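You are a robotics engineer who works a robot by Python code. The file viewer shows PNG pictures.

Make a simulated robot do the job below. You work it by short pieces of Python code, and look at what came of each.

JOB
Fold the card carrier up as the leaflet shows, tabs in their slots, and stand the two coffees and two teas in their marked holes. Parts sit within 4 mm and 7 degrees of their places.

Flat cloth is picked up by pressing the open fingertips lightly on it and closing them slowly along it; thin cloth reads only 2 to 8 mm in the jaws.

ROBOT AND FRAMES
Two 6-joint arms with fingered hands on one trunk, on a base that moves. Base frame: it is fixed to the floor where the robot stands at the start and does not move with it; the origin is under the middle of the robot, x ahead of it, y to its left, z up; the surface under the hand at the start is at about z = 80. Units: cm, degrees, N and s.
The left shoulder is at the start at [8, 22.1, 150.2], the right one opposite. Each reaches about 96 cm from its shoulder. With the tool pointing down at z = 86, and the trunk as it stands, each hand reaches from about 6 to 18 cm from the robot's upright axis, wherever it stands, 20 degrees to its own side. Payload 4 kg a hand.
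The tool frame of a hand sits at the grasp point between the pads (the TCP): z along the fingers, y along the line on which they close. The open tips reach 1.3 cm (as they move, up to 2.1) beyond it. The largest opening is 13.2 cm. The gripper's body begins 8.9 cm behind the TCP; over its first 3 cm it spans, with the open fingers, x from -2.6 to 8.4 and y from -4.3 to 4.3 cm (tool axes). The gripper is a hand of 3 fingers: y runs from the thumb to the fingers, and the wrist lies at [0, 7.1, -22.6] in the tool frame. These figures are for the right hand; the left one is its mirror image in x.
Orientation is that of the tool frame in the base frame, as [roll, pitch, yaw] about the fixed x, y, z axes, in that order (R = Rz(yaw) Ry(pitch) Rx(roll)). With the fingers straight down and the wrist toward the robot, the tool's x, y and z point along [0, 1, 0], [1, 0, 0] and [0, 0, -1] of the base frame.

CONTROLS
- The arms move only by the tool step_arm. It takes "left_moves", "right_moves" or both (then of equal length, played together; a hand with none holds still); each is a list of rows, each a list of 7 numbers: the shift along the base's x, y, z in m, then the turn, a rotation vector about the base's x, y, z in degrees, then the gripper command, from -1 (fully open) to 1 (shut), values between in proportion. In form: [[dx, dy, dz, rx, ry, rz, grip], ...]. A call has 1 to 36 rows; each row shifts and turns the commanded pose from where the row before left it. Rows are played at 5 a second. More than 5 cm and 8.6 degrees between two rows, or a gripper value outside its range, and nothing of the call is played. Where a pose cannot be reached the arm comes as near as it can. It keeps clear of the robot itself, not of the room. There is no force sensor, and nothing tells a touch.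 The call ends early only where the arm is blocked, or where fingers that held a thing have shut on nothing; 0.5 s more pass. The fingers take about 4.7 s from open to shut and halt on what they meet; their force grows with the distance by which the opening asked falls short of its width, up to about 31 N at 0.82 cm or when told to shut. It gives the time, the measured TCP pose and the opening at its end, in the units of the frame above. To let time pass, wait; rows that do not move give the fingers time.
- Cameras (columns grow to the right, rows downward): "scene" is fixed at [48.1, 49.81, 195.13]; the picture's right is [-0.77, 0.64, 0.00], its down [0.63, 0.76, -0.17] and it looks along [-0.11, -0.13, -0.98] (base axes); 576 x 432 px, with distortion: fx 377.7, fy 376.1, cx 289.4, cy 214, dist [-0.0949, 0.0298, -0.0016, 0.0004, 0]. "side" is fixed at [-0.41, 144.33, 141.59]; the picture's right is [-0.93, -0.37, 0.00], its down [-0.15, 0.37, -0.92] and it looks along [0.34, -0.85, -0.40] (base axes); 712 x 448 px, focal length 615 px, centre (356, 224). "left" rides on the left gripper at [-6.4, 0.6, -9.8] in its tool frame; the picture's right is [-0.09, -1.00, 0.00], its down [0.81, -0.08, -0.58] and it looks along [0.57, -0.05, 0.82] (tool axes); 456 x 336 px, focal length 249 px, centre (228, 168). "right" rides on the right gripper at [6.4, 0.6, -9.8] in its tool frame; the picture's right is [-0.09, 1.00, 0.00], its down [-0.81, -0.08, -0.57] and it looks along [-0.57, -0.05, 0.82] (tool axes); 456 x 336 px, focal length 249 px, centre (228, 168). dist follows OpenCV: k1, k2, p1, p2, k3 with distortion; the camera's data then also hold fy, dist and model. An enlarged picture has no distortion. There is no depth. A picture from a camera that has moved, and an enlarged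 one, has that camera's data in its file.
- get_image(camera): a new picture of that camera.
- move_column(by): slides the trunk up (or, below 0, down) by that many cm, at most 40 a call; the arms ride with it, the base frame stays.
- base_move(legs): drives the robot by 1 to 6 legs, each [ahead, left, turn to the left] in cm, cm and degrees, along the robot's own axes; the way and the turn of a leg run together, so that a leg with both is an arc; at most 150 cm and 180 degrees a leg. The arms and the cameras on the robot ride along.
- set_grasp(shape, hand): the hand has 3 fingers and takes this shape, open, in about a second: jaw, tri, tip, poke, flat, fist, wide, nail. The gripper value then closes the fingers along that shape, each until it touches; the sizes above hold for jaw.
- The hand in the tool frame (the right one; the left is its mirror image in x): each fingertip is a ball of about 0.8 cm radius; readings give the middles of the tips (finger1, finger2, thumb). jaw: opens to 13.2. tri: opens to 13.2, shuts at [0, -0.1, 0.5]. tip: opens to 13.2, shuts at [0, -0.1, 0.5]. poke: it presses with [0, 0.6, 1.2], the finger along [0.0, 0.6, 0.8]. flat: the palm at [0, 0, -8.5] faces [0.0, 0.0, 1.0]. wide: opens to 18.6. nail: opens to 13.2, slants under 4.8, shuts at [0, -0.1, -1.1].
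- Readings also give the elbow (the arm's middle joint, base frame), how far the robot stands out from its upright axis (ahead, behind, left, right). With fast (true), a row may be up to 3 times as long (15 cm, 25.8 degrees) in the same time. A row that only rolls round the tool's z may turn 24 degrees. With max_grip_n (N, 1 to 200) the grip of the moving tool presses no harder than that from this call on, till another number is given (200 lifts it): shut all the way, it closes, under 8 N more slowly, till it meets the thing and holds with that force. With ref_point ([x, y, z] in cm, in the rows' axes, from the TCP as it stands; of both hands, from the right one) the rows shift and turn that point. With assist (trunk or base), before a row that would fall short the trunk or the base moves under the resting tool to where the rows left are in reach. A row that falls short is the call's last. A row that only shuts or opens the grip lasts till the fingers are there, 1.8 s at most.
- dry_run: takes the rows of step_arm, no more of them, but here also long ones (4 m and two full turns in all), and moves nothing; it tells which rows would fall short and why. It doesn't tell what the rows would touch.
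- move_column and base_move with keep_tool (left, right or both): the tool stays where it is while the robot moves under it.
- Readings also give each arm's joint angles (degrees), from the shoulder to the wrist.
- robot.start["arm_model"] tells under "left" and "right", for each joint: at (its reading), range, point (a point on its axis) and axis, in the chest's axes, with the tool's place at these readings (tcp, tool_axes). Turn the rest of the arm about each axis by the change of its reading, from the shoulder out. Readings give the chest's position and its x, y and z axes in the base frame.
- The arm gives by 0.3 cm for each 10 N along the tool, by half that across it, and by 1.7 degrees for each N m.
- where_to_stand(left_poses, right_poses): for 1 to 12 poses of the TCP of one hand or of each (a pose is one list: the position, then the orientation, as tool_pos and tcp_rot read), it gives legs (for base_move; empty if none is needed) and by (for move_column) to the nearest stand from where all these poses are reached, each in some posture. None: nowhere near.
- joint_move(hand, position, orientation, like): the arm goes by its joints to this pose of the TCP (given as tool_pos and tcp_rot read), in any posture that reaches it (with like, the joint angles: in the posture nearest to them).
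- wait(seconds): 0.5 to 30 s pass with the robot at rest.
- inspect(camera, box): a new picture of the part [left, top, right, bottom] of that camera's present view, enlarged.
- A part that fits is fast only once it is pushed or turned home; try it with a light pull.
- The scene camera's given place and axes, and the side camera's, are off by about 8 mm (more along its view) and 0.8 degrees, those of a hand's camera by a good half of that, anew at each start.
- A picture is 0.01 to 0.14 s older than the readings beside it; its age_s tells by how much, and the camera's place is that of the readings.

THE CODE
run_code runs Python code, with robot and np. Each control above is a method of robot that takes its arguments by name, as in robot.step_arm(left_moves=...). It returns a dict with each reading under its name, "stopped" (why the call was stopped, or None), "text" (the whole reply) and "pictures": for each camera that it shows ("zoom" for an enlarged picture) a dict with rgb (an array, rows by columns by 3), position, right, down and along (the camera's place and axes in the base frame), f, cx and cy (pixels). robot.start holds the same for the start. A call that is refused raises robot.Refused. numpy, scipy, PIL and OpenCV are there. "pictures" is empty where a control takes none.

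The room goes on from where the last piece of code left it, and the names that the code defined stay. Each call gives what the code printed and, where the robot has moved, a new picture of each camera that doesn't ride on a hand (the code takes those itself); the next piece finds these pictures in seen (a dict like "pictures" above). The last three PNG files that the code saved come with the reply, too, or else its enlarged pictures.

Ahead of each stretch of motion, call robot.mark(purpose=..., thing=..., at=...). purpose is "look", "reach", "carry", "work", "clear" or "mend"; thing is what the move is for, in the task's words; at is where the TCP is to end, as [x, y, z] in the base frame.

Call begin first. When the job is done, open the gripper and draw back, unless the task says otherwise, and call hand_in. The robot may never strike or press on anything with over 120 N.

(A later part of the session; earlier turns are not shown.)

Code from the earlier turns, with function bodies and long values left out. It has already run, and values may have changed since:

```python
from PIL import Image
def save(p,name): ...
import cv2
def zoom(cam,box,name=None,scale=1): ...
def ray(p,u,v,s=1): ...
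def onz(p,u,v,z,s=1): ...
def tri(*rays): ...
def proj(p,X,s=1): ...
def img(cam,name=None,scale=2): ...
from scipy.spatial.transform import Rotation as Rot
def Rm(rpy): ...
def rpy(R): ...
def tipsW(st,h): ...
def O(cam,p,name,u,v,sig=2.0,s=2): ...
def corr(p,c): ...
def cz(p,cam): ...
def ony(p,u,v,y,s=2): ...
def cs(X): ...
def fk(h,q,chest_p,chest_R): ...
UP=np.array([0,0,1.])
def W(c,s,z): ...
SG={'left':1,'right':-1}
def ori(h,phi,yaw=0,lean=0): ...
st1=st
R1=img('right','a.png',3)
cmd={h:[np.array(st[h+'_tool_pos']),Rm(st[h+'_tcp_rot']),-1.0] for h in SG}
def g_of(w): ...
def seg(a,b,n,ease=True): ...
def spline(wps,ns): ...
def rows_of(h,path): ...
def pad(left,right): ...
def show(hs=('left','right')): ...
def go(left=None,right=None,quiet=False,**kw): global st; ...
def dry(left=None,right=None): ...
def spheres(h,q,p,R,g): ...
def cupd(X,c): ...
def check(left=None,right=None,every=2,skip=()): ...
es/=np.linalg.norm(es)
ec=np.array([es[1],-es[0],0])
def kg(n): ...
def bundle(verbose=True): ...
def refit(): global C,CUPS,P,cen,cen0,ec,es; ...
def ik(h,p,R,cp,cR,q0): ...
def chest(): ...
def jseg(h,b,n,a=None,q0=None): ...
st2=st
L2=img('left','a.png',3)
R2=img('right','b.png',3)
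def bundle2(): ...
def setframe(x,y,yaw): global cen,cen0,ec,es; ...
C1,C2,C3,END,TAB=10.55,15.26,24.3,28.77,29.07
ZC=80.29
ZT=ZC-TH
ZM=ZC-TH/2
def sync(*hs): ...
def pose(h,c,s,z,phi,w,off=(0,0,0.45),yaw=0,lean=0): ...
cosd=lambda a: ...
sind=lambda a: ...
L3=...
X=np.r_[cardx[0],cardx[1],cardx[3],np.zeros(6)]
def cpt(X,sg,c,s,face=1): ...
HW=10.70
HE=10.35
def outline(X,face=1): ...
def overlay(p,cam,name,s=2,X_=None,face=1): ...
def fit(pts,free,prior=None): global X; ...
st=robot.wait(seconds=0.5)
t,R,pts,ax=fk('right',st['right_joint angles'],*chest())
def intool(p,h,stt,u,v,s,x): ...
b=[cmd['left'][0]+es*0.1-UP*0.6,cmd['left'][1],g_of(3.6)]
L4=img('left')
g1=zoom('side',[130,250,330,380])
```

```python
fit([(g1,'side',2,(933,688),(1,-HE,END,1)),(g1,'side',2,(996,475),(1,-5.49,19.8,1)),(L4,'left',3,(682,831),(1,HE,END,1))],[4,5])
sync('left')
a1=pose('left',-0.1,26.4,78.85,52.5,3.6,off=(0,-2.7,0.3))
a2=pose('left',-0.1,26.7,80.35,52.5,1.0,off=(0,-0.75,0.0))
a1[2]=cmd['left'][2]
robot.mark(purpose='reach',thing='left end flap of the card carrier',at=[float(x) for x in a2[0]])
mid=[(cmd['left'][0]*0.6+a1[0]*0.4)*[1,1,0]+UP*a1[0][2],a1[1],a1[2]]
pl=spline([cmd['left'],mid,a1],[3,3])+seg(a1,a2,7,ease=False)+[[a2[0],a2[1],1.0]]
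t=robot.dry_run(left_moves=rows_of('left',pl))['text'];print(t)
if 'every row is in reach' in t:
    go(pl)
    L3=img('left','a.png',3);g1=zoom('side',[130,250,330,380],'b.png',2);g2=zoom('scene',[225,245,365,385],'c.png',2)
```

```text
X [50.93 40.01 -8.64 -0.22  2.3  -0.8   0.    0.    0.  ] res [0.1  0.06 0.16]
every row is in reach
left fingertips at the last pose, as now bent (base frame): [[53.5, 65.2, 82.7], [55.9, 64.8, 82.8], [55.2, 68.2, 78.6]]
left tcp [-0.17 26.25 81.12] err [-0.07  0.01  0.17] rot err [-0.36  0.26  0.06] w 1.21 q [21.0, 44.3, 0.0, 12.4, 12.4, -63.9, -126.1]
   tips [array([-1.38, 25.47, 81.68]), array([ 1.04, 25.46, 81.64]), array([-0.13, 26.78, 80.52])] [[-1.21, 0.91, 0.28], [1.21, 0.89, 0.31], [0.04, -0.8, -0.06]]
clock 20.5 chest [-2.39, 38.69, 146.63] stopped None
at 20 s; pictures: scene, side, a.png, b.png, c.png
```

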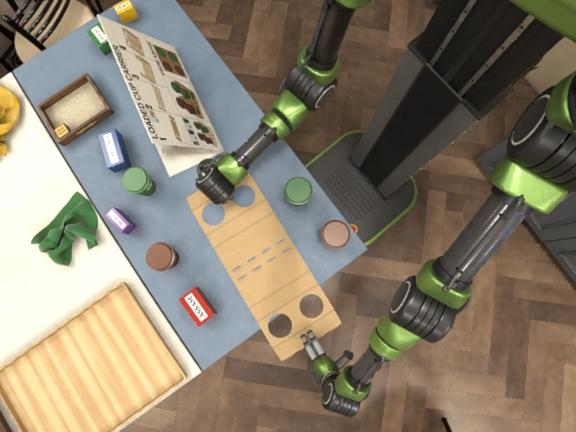

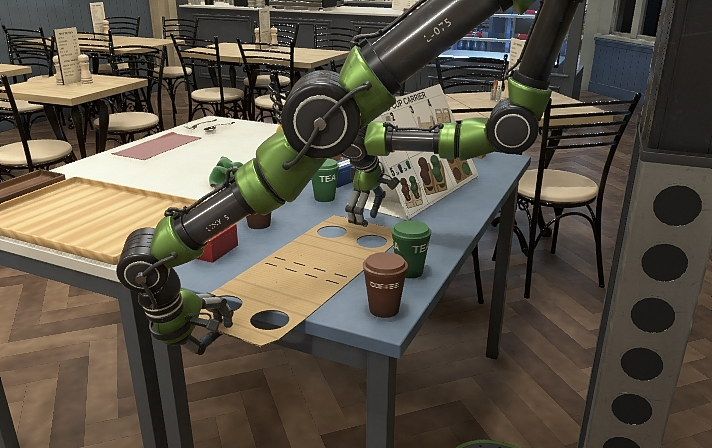

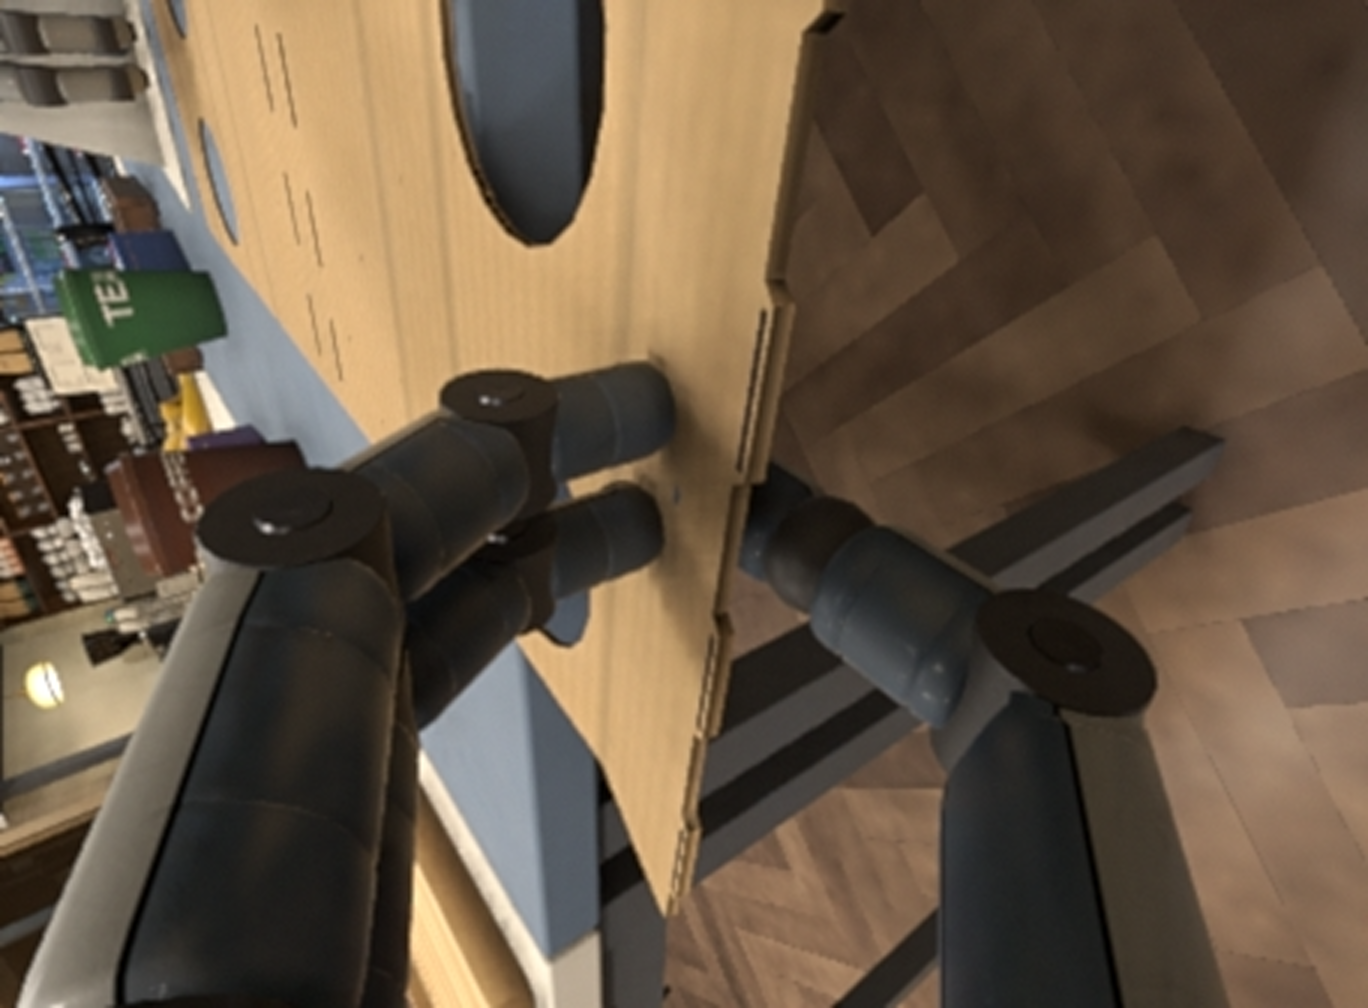

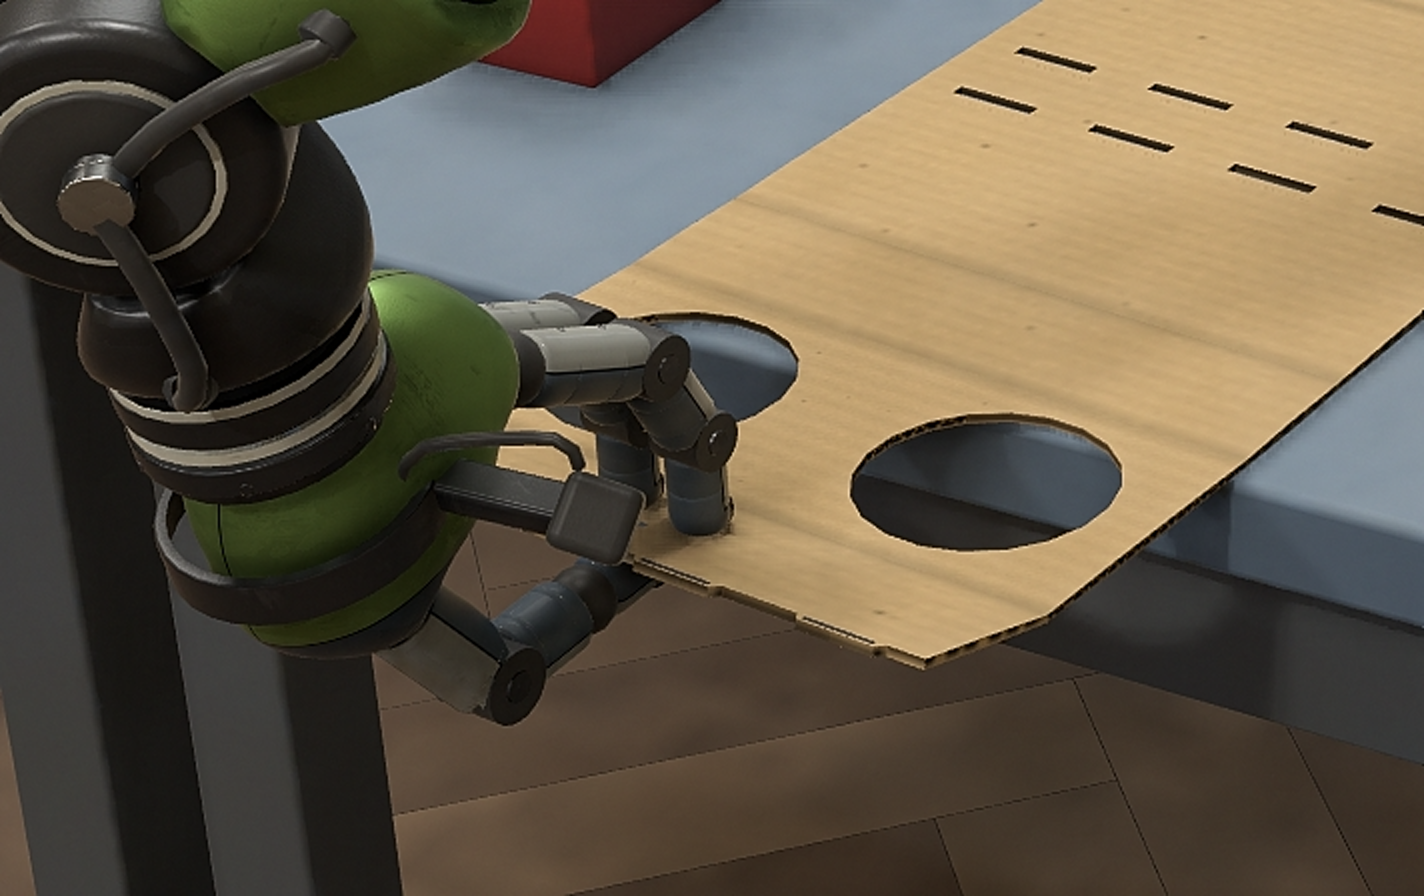

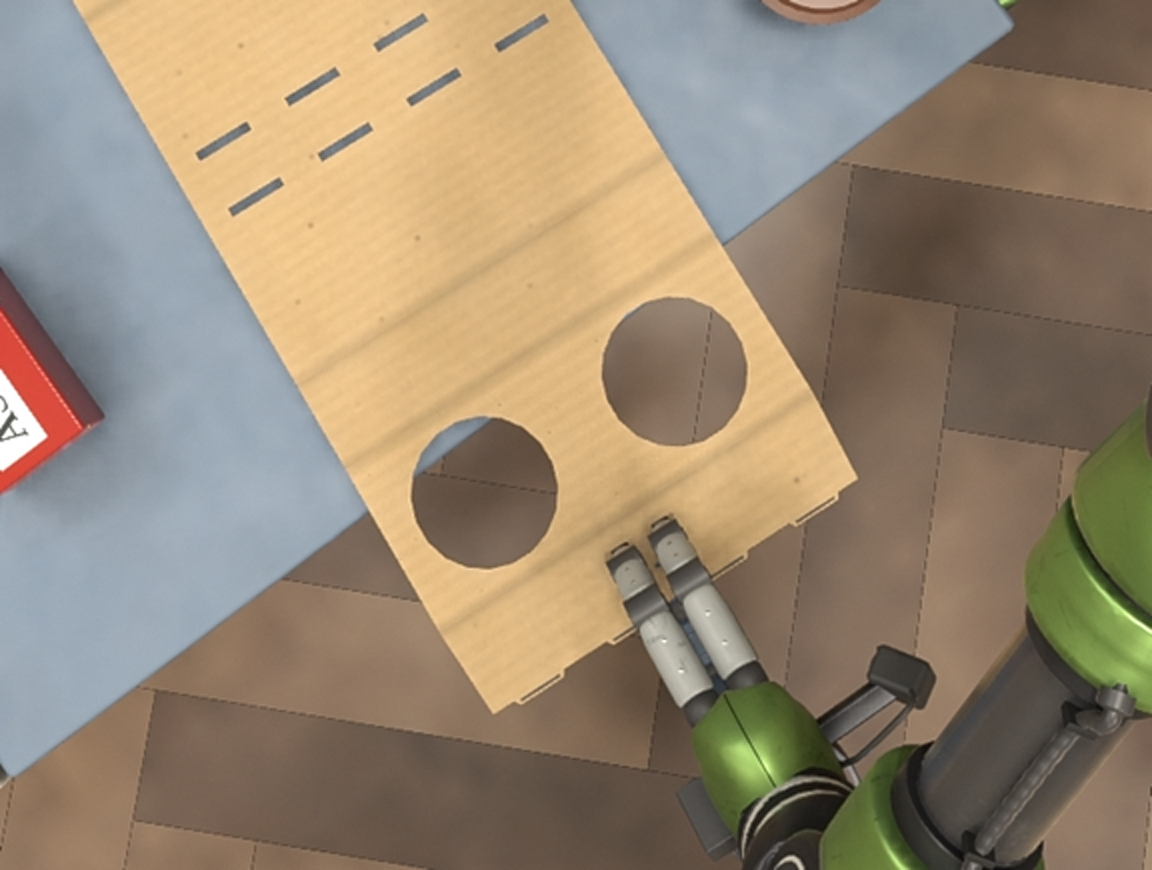

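```python
fit([(g2,'scene',2,(223,142),(-1,7.8,1.626,1)),(g2,'scene',2,(256,197),(1,7.8,1.626,1)),(g2,'scene',2,(522,33),(1,-7.8,1.626,1)),
(g2,'scene',2,(485,492),(1,5.49,19.8,1)),(g2,'scene',2,(675,371),(1,-5.49,19.8,1)),(g2,'scene',2,(494,713),(1,HE,END,1)),(g2,'scene',2,(858,478),(1,-HE,END,1)),
(g1,'side',2,(925,658),(1,-HE,END,1)),(g1,'side',2,(1047,613),(1,-HW,C3,1)),(g1,'side',2,(987,482),(1,-5.49,19.8,1)),(g1,'side',2,(995,100),(1,7.8,1.626,1)),
(L3,'left',3,(668,917),(1,HE,END,1)),(L3,'left',3,(600,757),(1,HW,C3,1))],range(6))
print([cs(cpt(X,1,0,s,0)) for s in(0,C1,C2,C3,END)])
def arc(h,piv,piv2,axis,ang,n,a=None,g=None,ease=True):
    a=a or cmd[h];out=[]
    for i in range(1,n+1):
        t=i/n;u=(0.35*t+0.65*(3*t*t-2*t**3)) if ease else t
        R=Rot.from_rotvec(axis*np.radians(ang*u)).as_matrix()
        out.append([piv+(piv2-piv)*u+R@(a[0]-piv),R@a[1],a[2] if g is None else a[2]+(g-a[2])*t])
    return out
sync('left')
piv=cpt(X,1,0,C3,0);piv2=piv+es*0.8;piv2[2]=ZM+0.25
pl=arc('left',piv,piv2,ec,52,12)
robot.mark(purpose='work',thing='fold the left end flap up',at=[float(x) for x in pl[-1][0]])
t=robot.dry_run(left_moves=rows_of('left',pl))['text'];print(t)
if 'every row is in reach' in t:
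    go(pl)
    L3=img('left','a.png',3);g1=zoom('side',[160,205,420,365],'b.png',2);R3=img('right');overlay(R3,'right','c.png',2)
```

```text
X [51.06 40.33 -8.35 -1.74  4.61 10.93  0.    0.    0.  ] res [0.07 0.03 0.04 0.04 0.05 0.01 0.05 0.11 0.05 0.03 0.02 0.08 0.27]
[array([ 0.04, -0.58, 80.18]), array([-0.07,  9.97, 80.18]), array([-0.12, 14.67, 80.04]), array([-0.21, 23.7 , 80.49]), array([-0.26, 28.04, 81.55])]
every row is in reach
left fingertips at the last pose, as now bent (base frame): [[53.6, 65.5, 82.4], [55.9, 65.1, 82.4], [55.0, 67.0, 82.7]]
left tcp [-0.24 25.47 82.81] err [-0.08 -0.09 -0.01] rot err [-0.22 -0.15  0.06] w 1.22 q [-1.1, 17.2, 0.0, 68.4, -39.0, -81.7, -93.0]
   tips [array([-1.32, 24.7 , 82.55]), array([ 0.97, 24.65, 82.62]), array([-0.2 , 26.27, 82.85])] [[-1.09, 0.76, 0.27], [1.2, 0.82, 0.21], [0.04, -0.8, -0.06]]
clock 23.3 chest [-2.66, 38.59, 146.87] stopped None
at 23 s; pictures: scene, side, a.png, b.png, c.png
```

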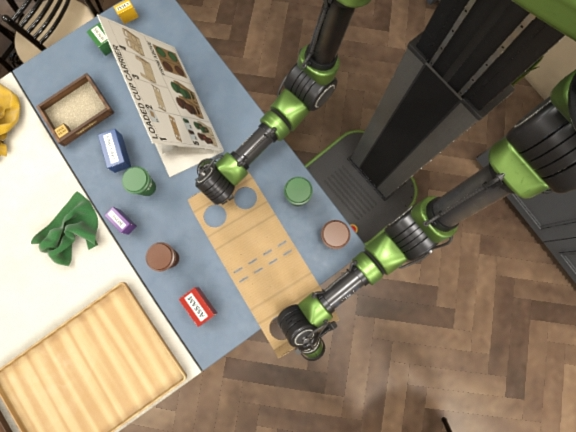

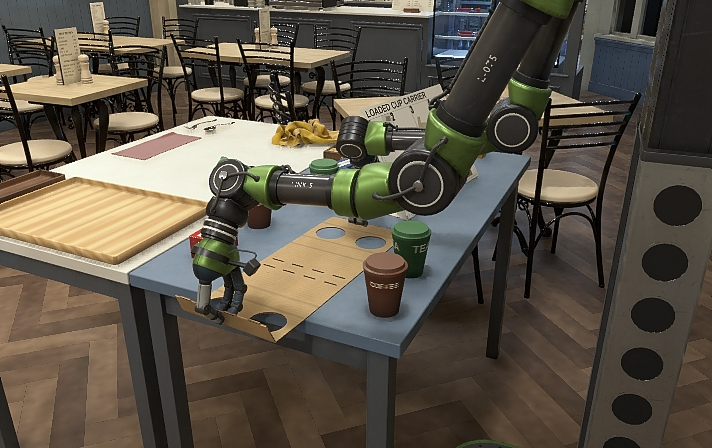

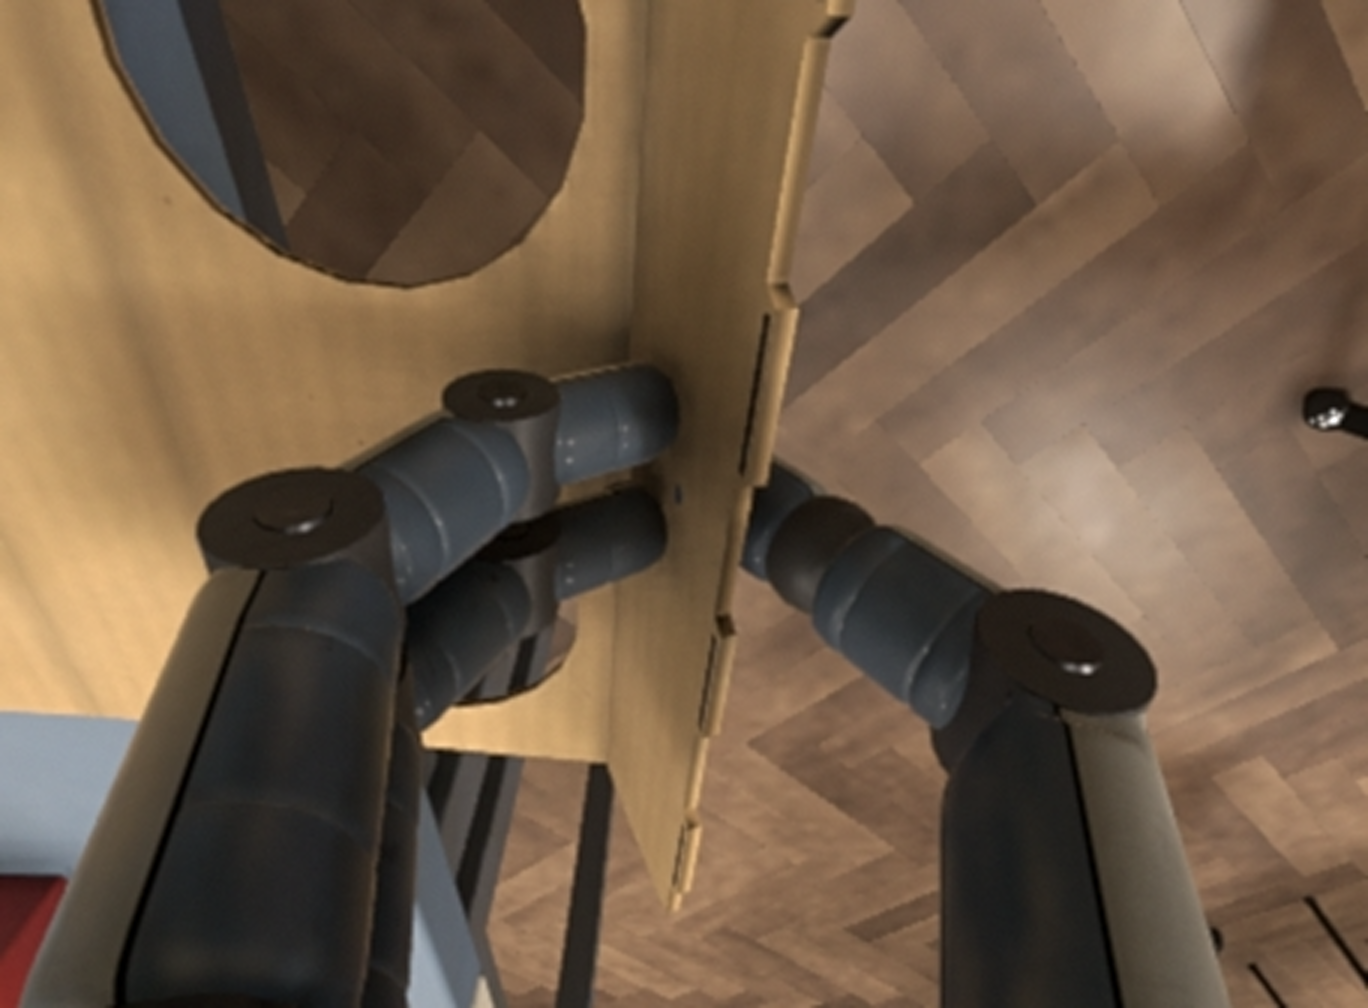

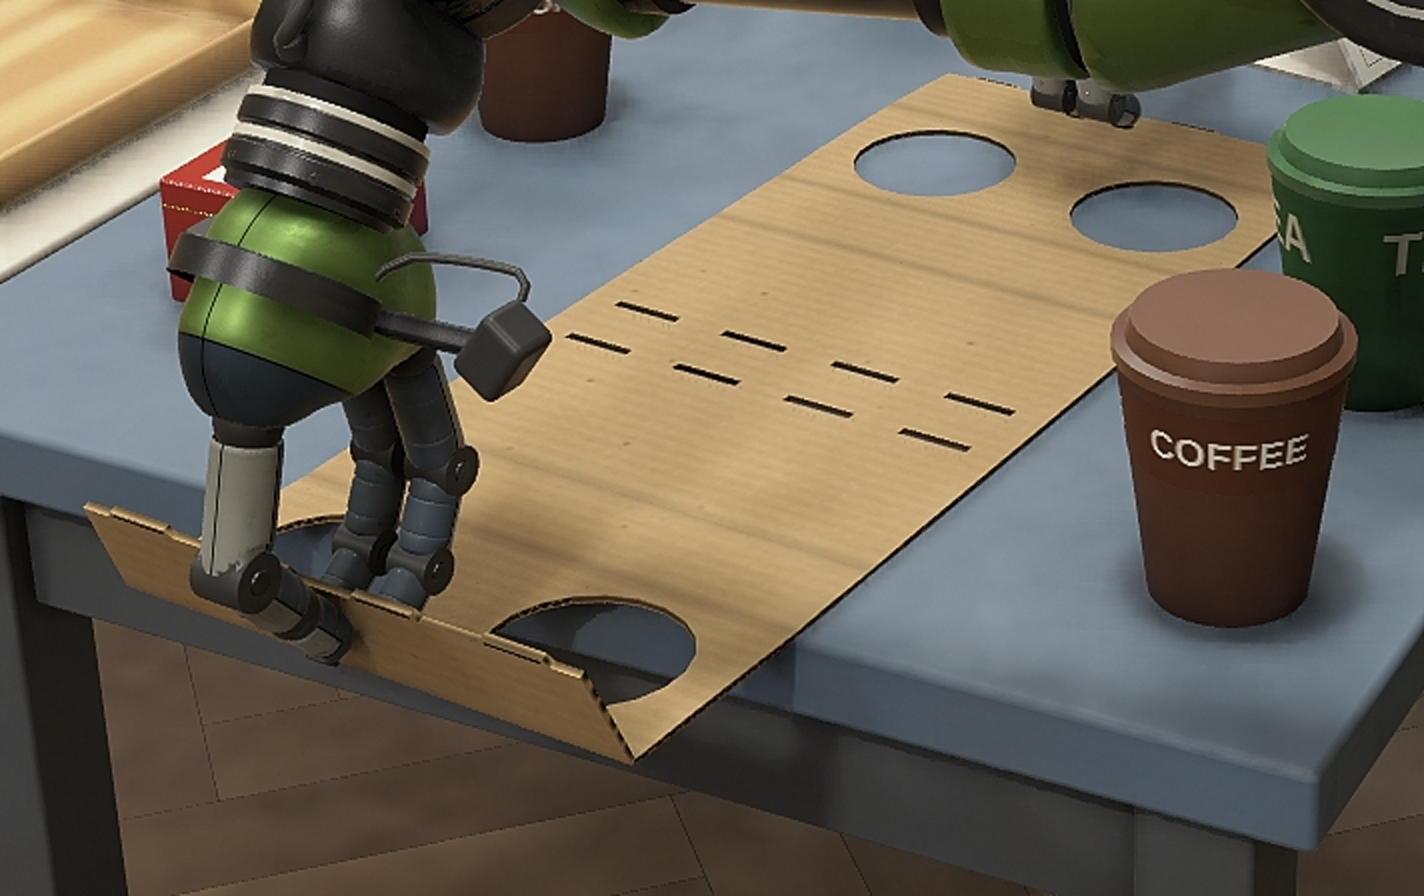

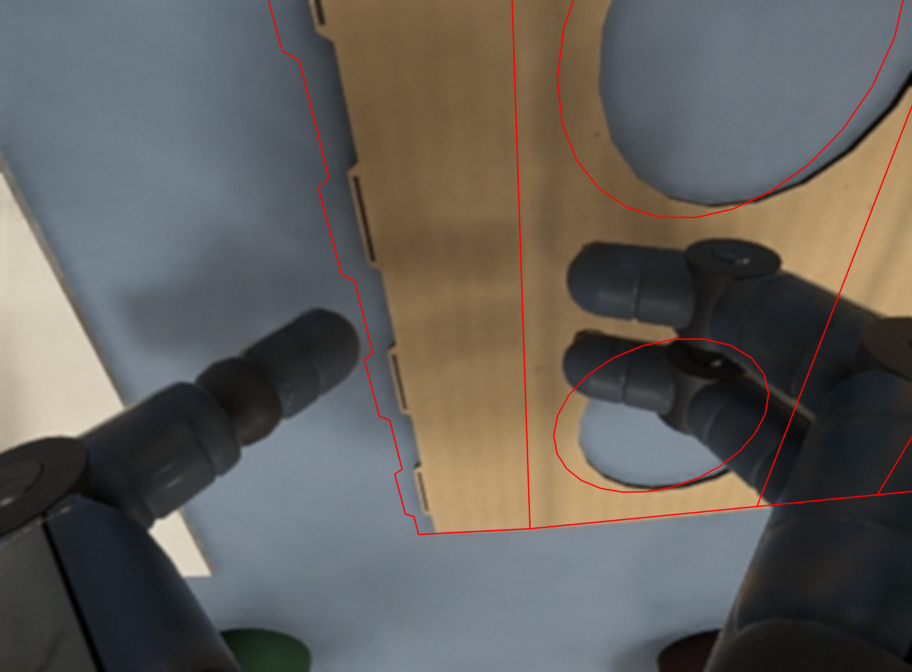

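```python
fit([(g1,'side',2,(588,671),(1,-HE,END,1)),(g1,'side',2,(636,756),(1,-HW,C3,1)),(g1,'side',2,(91,503),(1,HE,END,1)),(g1,'side',2,(598,343),(1,7.8,1.626,1)),(g1,'side',2,(934,440),(1,-7.8,1.626,1)),
(L3,'left',3,(671,908),(1,HE,END,1)),(L3,'left',3,(608,763),(1,HW,C3,1)),(R3,'right',2,(436,532),(-1,HE,END,1)),(R3,'right',2,(348,172),(-1,-3.77,TAB,1))],[0,1,2,4,5]);X[4]+=X[3];X[3]=0
print([cs(cpt(X,1,0,s,0)) for s in(0,C1,C2,C3,END)])
def fingers(w,shape):
    if shape=='nail':
        ws=[0,4.6,13.2];F=[[(4.3,-4.9),(2.8,-2.3),(.85,-1.1)],[(6,-5.3),(4.9,-2.4),(3.1,-1.1)],[(5.65,-4.9),(6.8,-1.8),(7.4,.5)]];T=[[(-4.8,-4.8),(-2.4,-2.6),(-.9,-1.2)],[(-6.5,-5.6),(-4.5,-2.8),(-3.15,-1.2)],[(-6,-4.7),(-7.2,-1.4),(-7.5,.45)]]
    else:
        ws=[0,7.5,13.2];F=[[(3.6,-4.6),(2.3,-1.7),(.8,.5)],[(5.5,-5.1),(5.4,-1.8),(4.55,.5)],[(5.65,-4.9),(6.8,-1.8),(7.4,.5)]];T=[[(-4.2,-4.4),(-2.15,-1.5),(-.9,.4)],[(-5.9,-5),(-5.1,-1.6),(-4.6,.45)],[(-6,-4.7),(-7.2,-1.4),(-7.5,.45)]]
    f=lambda A:np.array([[np.interp(w,ws,np.array(A)[:,j,k]) for k in(0,1)] for j in range(3)])
    return f(F),f(T)
shape_ov={}
def spheres(h,q,p,R,g):
    _,_,pts,ax=fk(h,q,*chest());out=[]
    def cap(a,b,r,n,name):
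        for t in np.linspace(0,1,n): out.append((a+(b-a)*t,r,name))
    cap(pts[3]-ax[3]*2.5,pts[3]+ax[3]*2.5,6,2,'elbow');cap(pts[4],pts[5],3.9,10,'fore');cap(pts[5]-ax[5]*1.5,pts[5]+ax[5]*1.5,4.2,3,'wrist')
    T=lambda x,y,z:p+R@np.array([-SG[h]*x,y,z])
    cap(T(0,7.1,-22.6),T(0,1.5,-16),3.0,3,'neck');cap(T(0,1.3,-12),T(0,-1.2,-12.2),3.4,2,'body');cap(T(6.9,.6,-10.3),T(7.3,.6,-11.),1.4,2,'cam');cap(T(3,.6,-11),T(6,.6,-11),.8,4,'cam')
    F,Th=fingers(13.2*(1-g)/2,shape_ov.get(h,st[h+'_shape']))
    for x,A,b in((1.2,F,2.6),(-1.2,F,2.6),(0,Th,-2.8)):
        cap(T(x,b,-9.5),T(x,*A[0]),1.15,6,'prox');cap(T(x,*A[0]),T(x,*A[1]),.95,4,'mid');cap(T(x,*A[1]),T(x,*A[2]),.8,4,'dist')
    return out
sync('left')
piv=cpt(X,1,0,C3,0);piv2=piv+es*0.6;piv2[2]=ZM+0.3
pl=arc('left',piv,piv2,ec,104-X[3:6].sum(),9)
dry(pl);check(pl)
```

```text
X [51.07 41.08 -8.46 -1.74  4.45 63.31  0.    0.    0.  ] res [0.06 0.07 0.03 0.06 0.08 0.12 0.05 0.08 0.12]
[array([-0.06,  0.16, 80.18]), array([-0.15, 10.71, 80.18]), array([-0.19, 15.42, 80.18]), array([-0.27, 24.45, 80.61]), array([-0.29, 26.26, 84.69])]
left 9 max step 0.14675965583580983 5.574007723611106
every row is in reach
left fingertips at the last pose, as now bent (base frame): [[53.5, 65.0, 82.0], [55.9, 64.6, 82.1], [54.8, 65.9, 83.2]]
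{'left ik': (-0.0, 8), 'left leaflet': (38.2, (8, 'wrist')), 'left cups': (9.0, (8, 'fore', 'cofNear')), 'right ik': (-0.0, 8), 'right leaflet': (3.5, (8, 'prox')), 'right cups': (13.8, (0, 'cam', 'teaNear')), 'arms': (17.2, (8, 'wrist', 'wrist'))}
{'left': array([-17.,  24.,   0.,  41., -74., -92., -64.]), 'right': array([ -6.,   7.,   0.,  80., -37., -97., -77.])}
at 23 s; pictures: scene, side
```

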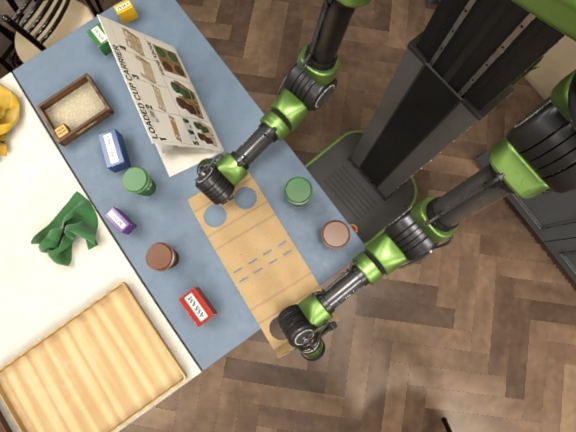

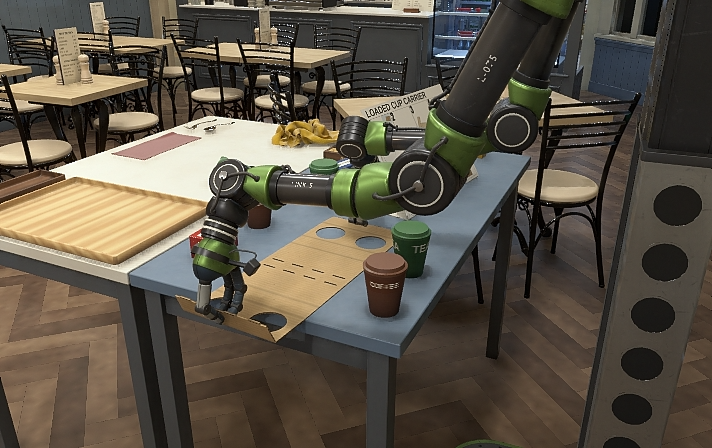

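```python
robot.mark(purpose='work',thing='fold the left end flap up',at=[float(x) for x in pl[-1][0]])
go(pl)
L3=img('left');g1=zoom('side',[160,205,420,365],'a.png',2)
sync('left')
ft=cs(tipsW(st,'left')[:2].mean(0))
b=pose('left',ft[0],ft[1]-0.7,ft[2]+0.3,-27,3.0,off=(0,2.3,0.48))
robot.mark(purpose='clear',thing='left end flap',at=[float(x) for x in b[0]])
a=[cmd['left'][0],cmd['left'][1],g_of(1.6)]
go([a]+seg(a,b,5))
L4=img('left','b.png',3);g3=zoom('side',[160,205,420,365],'c.png',2)
```

```text
left tcp [-0.1  24.61 82.72] err [ 0.15  0.09 -0.12] rot err [ 0.42 -0.03 -0.28] w 1.21 q [-17.1, 24.6, 0.0, 40.8, -75.0, -91.8, -63.9]
   tips [array([-1.28, 24.06, 82.05]), array([ 1.1 , 24.08, 82.06]), array([-0.06, 25.21, 83.25])] [[-1.18, 0.84, 0.2], [1.2, 0.82, 0.21], [0.04, -0.8, -0.06]]
clock 26.2 chest [-2.66, 38.55, 146.87] stopped None
left tcp [-0.25 25.1  83.83] err [-0.17 -0.08  0.  ] rot err [ 0.13  0.18 -0.14] w 2.97 q [-13.2, 19.1, 0.0, 57.4, -66.7, -88.6, -75.9]
   tips [array([-1.44, 23.28, 82.2 ]), array([ 0.94, 23.22, 82.25]), array([-0.23, 27.41, 84.55])] [[-1.18, 2.37, 0.62], [1.2, 2.39, 0.55], [0.01, -2.39, 0.41]]
clock 27.9 chest [-2.66, 38.6, 146.87] stopped None
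at 28 s; pictures: scene, side, a.png, b.png, c.png
```

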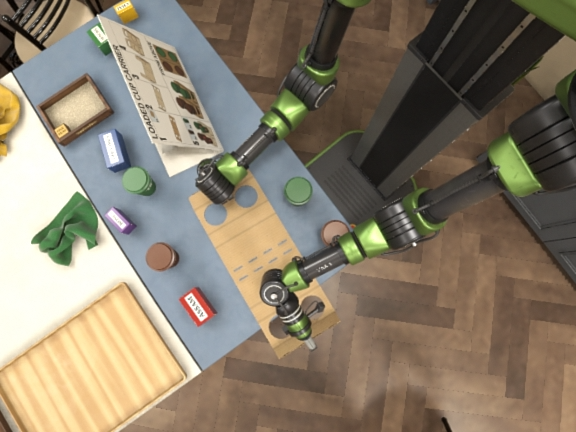

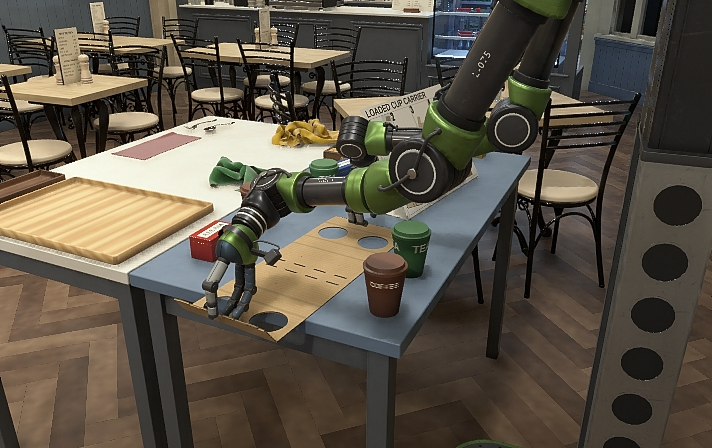

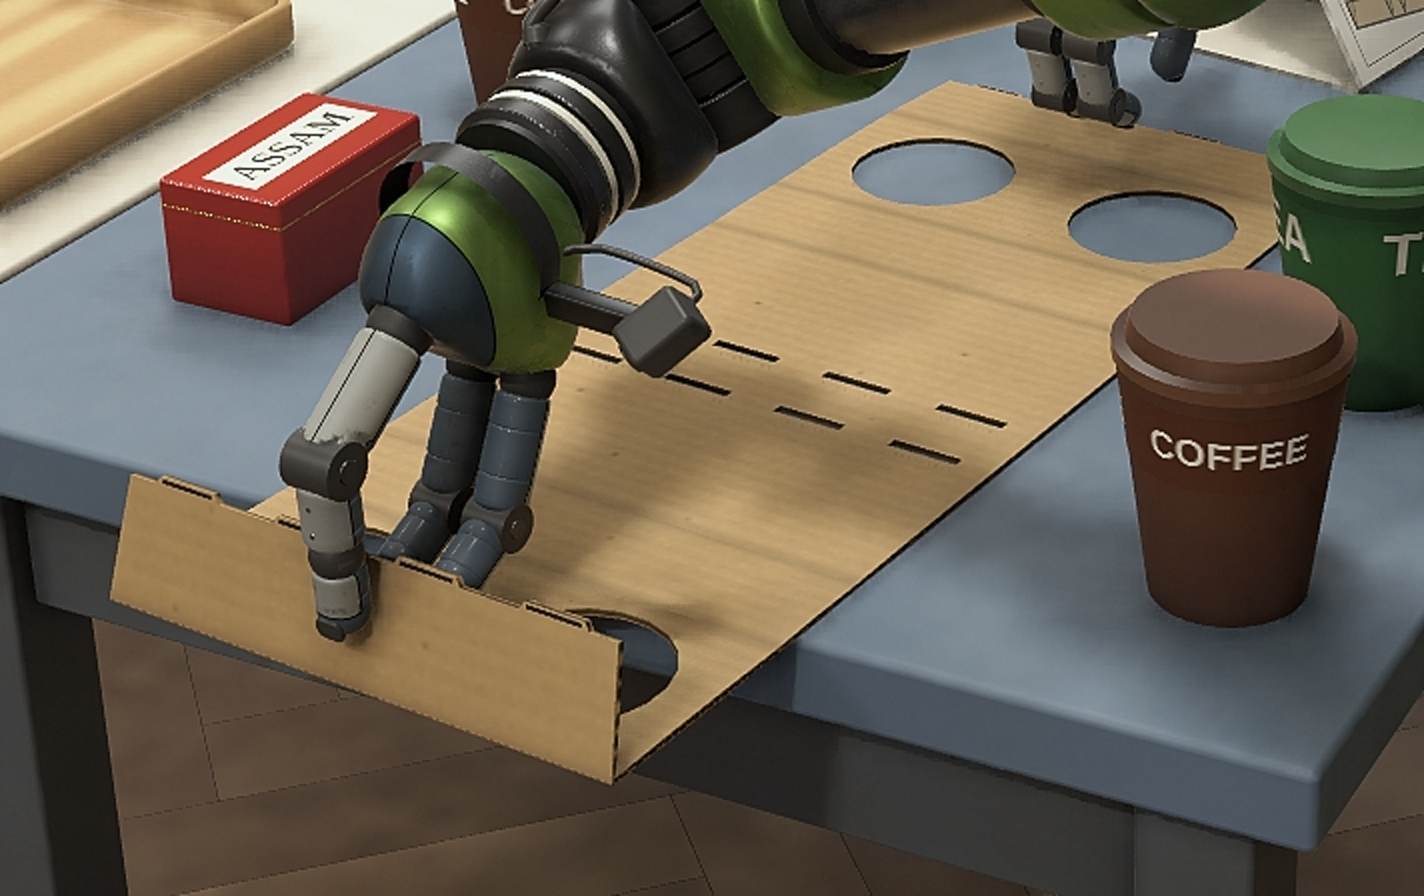

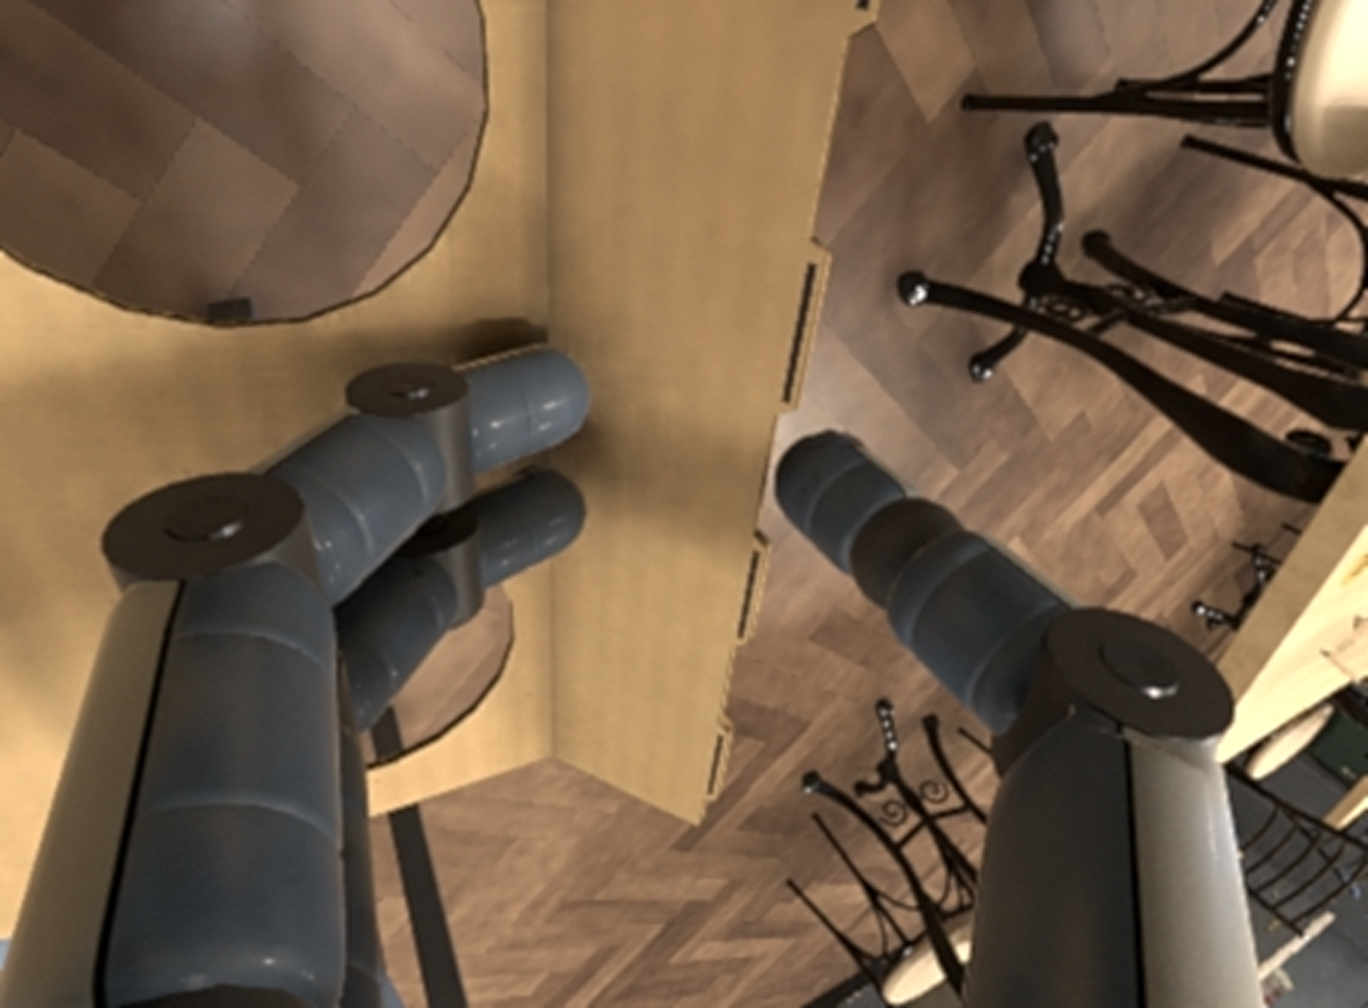

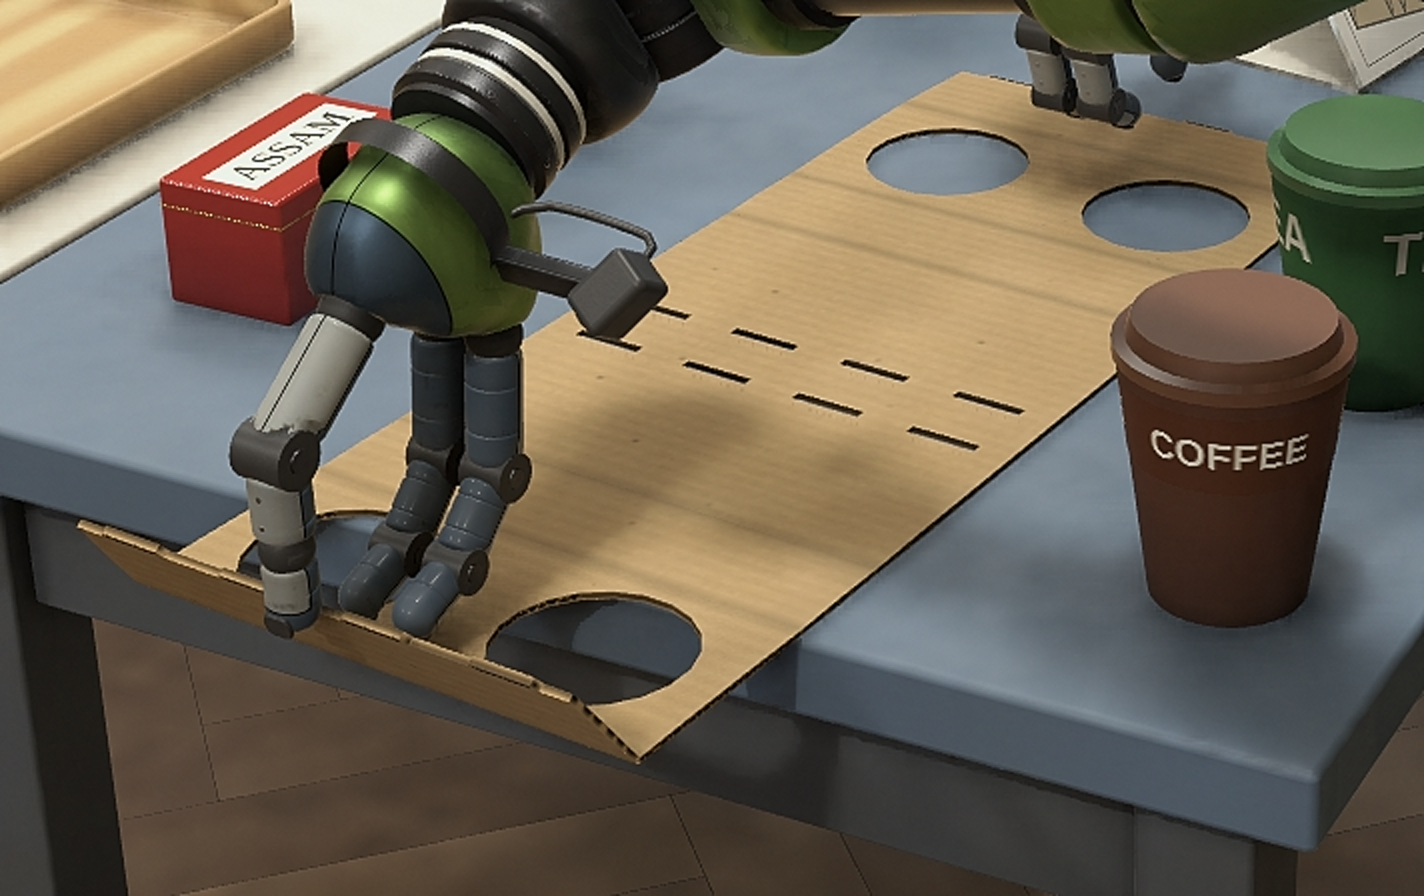

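```python
fit([(g1,'side',2,(621,641),(1,-HE,END,0)),(g1,'side',2,(614,779),(1,-HW,C3,0)),(g1,'side',2,(133,474),(1,HE,END,0)),(g1,'side',2,(971,416),(-1,-7.8,1.626,1)),(g1,'side',2,(924,452),(1,-7.8,1.626,1)),(g1,'side',2,(933,172),(-1,5.49,19.8,1)),(g1,'side',2,(1152,226),(-1,-5.49,19.8,1))],[0,1,2,4,5])
fit([(g3,'side',2,(578,699),(1,-HE,END,1)),(g3,'side',2,(640,755),(1,-HW,C3,1)),(g3,'side',2,(80,521),(1,HE,END,1)),(g3,'side',2,(989,402),(-1,-7.8,1.626,1)),(g3,'side',2,(943,438),(1,-7.8,1.626,1)),(g3,'side',2,(947,161),(-1,5.49,19.8,1)),(g3,'side',2,(1166,215),(-1,-5.49,19.8,1)),(L4,'left',3,(699,825),(1,HE,END,1)),(L4,'left',3,(553,757),(1,HW,C3,1))],[0,1,2,4,5])
L5=img('left');overlay(L5,'left','a.png',3)
print([cs(cpt(X,1,0,s,0)) for s in(0,C1,C2,C3,END)])
```

```text
X [ 51.04  42.04  -9.1    0.     1.18 104.53   0.     0.     0.  ] res [0.01 0.03 0.03 0.03 0.05 0.06 0.03]
X [50.85 40.74 -8.96  0.    1.06 52.57  0.    0.    0.  ] res [0.11 0.05 0.09 0.02 0.04 0.05 0.06 0.03 0.03]
[array([-0.23, -0.22, 80.18]), array([-0.23, 10.33, 80.18]), array([-0.23, 15.04, 80.18]), array([-0.23, 24.08, 80.35]), array([-0.23, 26.73, 83.95])]
at 28 s; pictures: a.png
```

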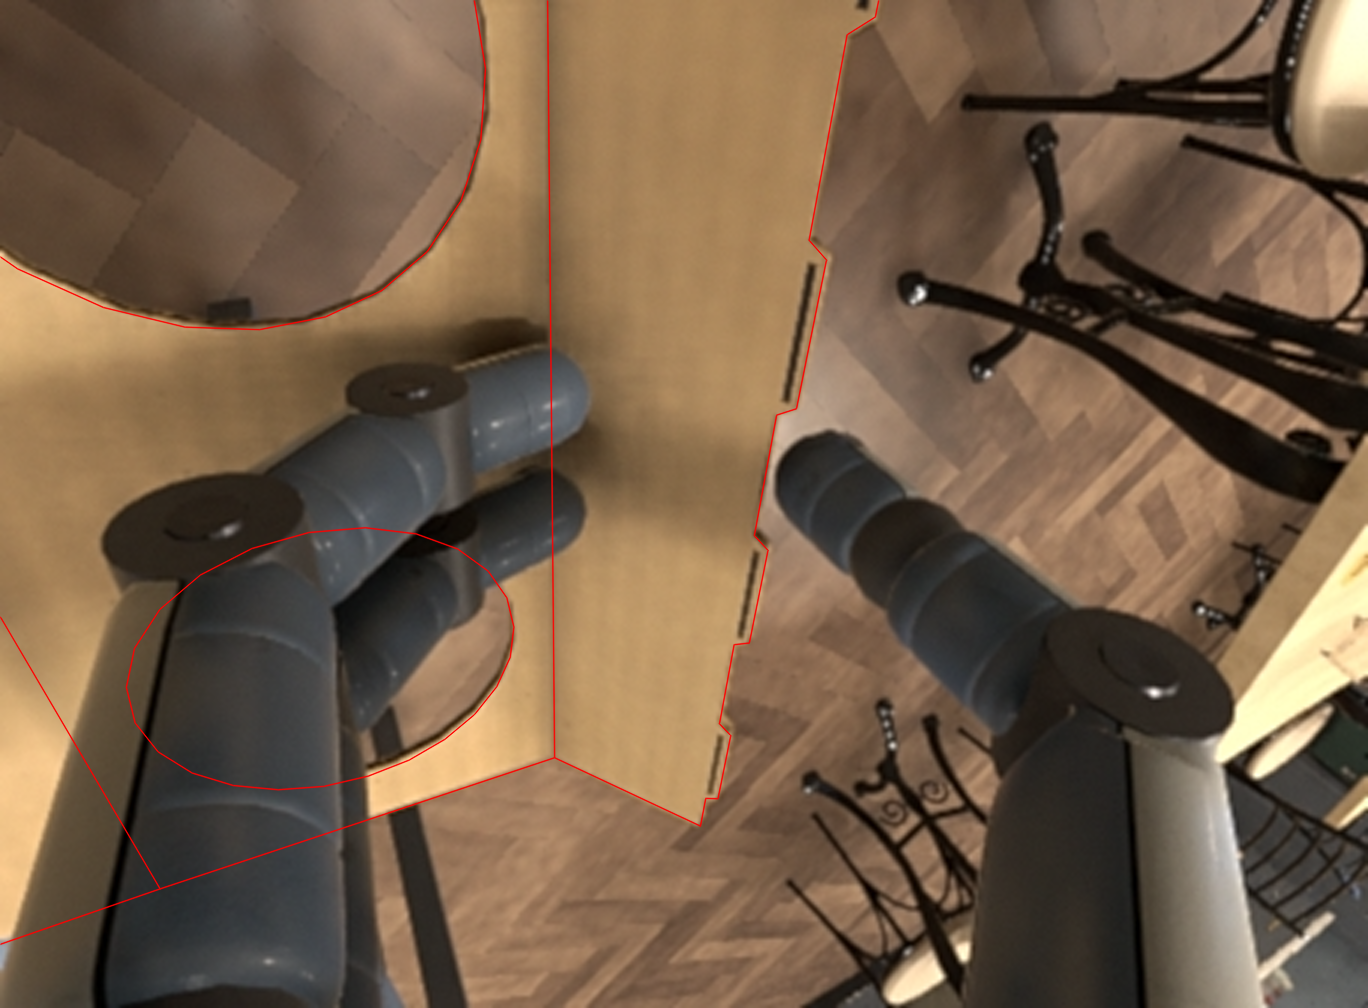

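```python
setframe(*X[:3]);sync('left','right');show()
def thumb(h,c,s,z,phi,w): return pose(h,c,s,z,phi,w,off=(0,-(w/2+.87),0.42))
def fing(h,c,s,z,phi,w): return pose(h,c,s,z,phi,w,off=(0,(w/2+.8),0.5))
def holder(h,s,dz,phi=24,yaw=90,c=0):
    # wide stance: lower finger and thumb both at ball height + dz
    best=None
    for lean in np.arange(-15,15,0.05):
        R=ori(h,phi,yaw,lean);T=np.array([[1.23,7.4,.5],[-1.23,7.4,.5],[0,-7.5,.45]])@R.T;f=T[:2][T[:2,2].argmin()]
        e=abs(f[2]-T[2,2])
        if best is None or e<best[0]: best=(e,R,(f+T[2])/2)
    return [W(c,SG[h]*s,ZC+0.8+dz)-best[2],best[1],-1.0]
for yaw in(90,80):
    H=holder('right',7.3,0.5,yaw=yaw);q,e=ik('right',H[0],H[1],*chest(),[-25,0,0,85,-10,-50,-150,]);print(yaw,q,e)
H=holder('right',7.3,0.5,yaw=90)
pr=spline([cmd['right'],[W(0,-17,85),ori('right',13,45),g_of(9.5)],[H[0]+UP*1.5,H[1],-1.],H],[8,8,2])
T0=thumb('left',0,C3-2.7,ZM-3.1,45,7.5)
pl=spline([cmd['left'],thumb('left',0,C3+5.0,ZM+2.6,-5,5.5),thumb('left',0,C3+2.5,ZM-1.8,25,7.5),T0],[5,6,7])
dry(pl,pr);check(pl,pr)
def prof(X,sg): return np.array([cs(cpt(X,sg,0,s,0))[1:] for s in(0,C1,C2,C3,TAB)])
def plot(items,name='a.png',ncol=3,srange=(-16,38)):
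    sc=9;w=int((srange[1]-srange[0])*sc);hh=34*sc;nr=int(np.ceil(len(items)/ncol));im=np.full((nr*hh,ncol*w,3),255,np.uint8);q={h:st[h+'_joint angles'] for h in SG}
    for k,(Xk,hp) in enumerate(items):
        sub=np.full((hh,w,3),255,np.uint8);f=lambda s,z:(int((s-srange[0])*sc),int((109-z)*sc))
        cv2.line(sub,f(-60,ZT),f(16.2,ZT),(90,90,200),1)
        for h,ps in hp.items():
            q[h],_=ik(h,ps[0],ps[1],*chest(),q[h])
            for c_,r,nm in spheres(h,q[h],*ps):
                if nm in('elbow','fore'):continue
                cv2.circle(sub,f(*cs(c_)[1:]),int(r*sc),(0,140,0) if h=='left' else(120,120,120),1,cv2.LINE_AA)
        for sg in(1,-1):
            p=prof(Xk,sg)
            for a,b in zip(p[:-1],p[1:]): cv2.line(sub,f(*a),f(*b),(200,100,0),2,cv2.LINE_AA)
        cv2.rectangle(sub,(0,0),(w-1,hh-1),(0,0,0));im[(k//ncol)*hh:(k//ncol+1)*hh,(k%ncol)*w:(k%ncol+1)*w]=sub
    Image.fromarray(im).save(name)
plot([(X,{'left':pl[i],'right':pr[i]}) for i in(0,2,4,7,10,12,14,16,17)])
```

```text
left tcp [-0.02 25.32 83.83] err [0. 0. 0.] rot err [0. 0. 0.] w 2.97 q [-13.2, 19.1, 0.0, 57.4, -66.7, -88.6, -75.9]
   tips [array([-1.21, 23.49, 82.2 ]), array([ 1.17, 23.44, 82.25]), array([-0.  , 27.63, 84.55])] [[-1.18, 2.37, 0.62], [1.2, 2.39, 0.55], [0.01, -2.39, 0.41]]
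right tcp [ -0.24 -26.48  81.71] err [0. 0. 0.] rot err [0. 0. 0.] w 4.57 q [-6.0, 7.1, 0.0, 80.3, -36.5, -97.1, -76.7]
   tips [array([ -1.38, -23.45,  82.96]), array([  0.91, -23.36,  82.89]), array([ -0.18, -29.68,  82.77])] [[1.15, 3.07, -1.12], [-1.14, 3.17, -1.06], [-0.07, -3.15, -1.19]]
clock 27.9 chest [-2.66, 38.6, 146.87] stopped None
90 [ -14.12    0.65    0.     85.38    4.84  -42.62 -151.  ] 1.7561738179060122e-12
80 [ -16.97   -0.72    0.     86.9    -9.12  -43.3  -130.77] 3.3772589674057057e-09
left 18 max step 0.7911760857470665 5.000000000000004
right 18 max step 1.6726504566631328 5.815634556648492
every row is in reach
left fingertips at the last pose, as now bent (base frame): [[52.3, 57.3, 81.9], [54.7, 56.9, 81.9], [54.0, 60.7, 78.6]]
right fingertips at the last pose, as now bent (base frame): [[46.4, 32.9, 82.9], [46.8, 35.1, 83.9], [52.8, 33.1, 83.3]]
{'left ik': (-0.0, 17), 'left leaflet': (42.6, (0, 'wrist')), 'left cups': (11.2, (0, 'fore', 'cofNear')), 'right ik': (-0.0, 17), 'right leaflet': (3.9, (0, 'prox')), 'right cups': (7.4, (17, 'dist', 'teaNear')), 'arms': (20.1, (17, 'dist', 'dist'))}
{'left': array([  11.,   24.,    0.,   50.,    5.,  -77., -111.]), 'right': array([ -14.,    1.,    0.,   85.,    5.,  -43., -151.])}
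at 28 s; pictures: scene, side, a.png
```

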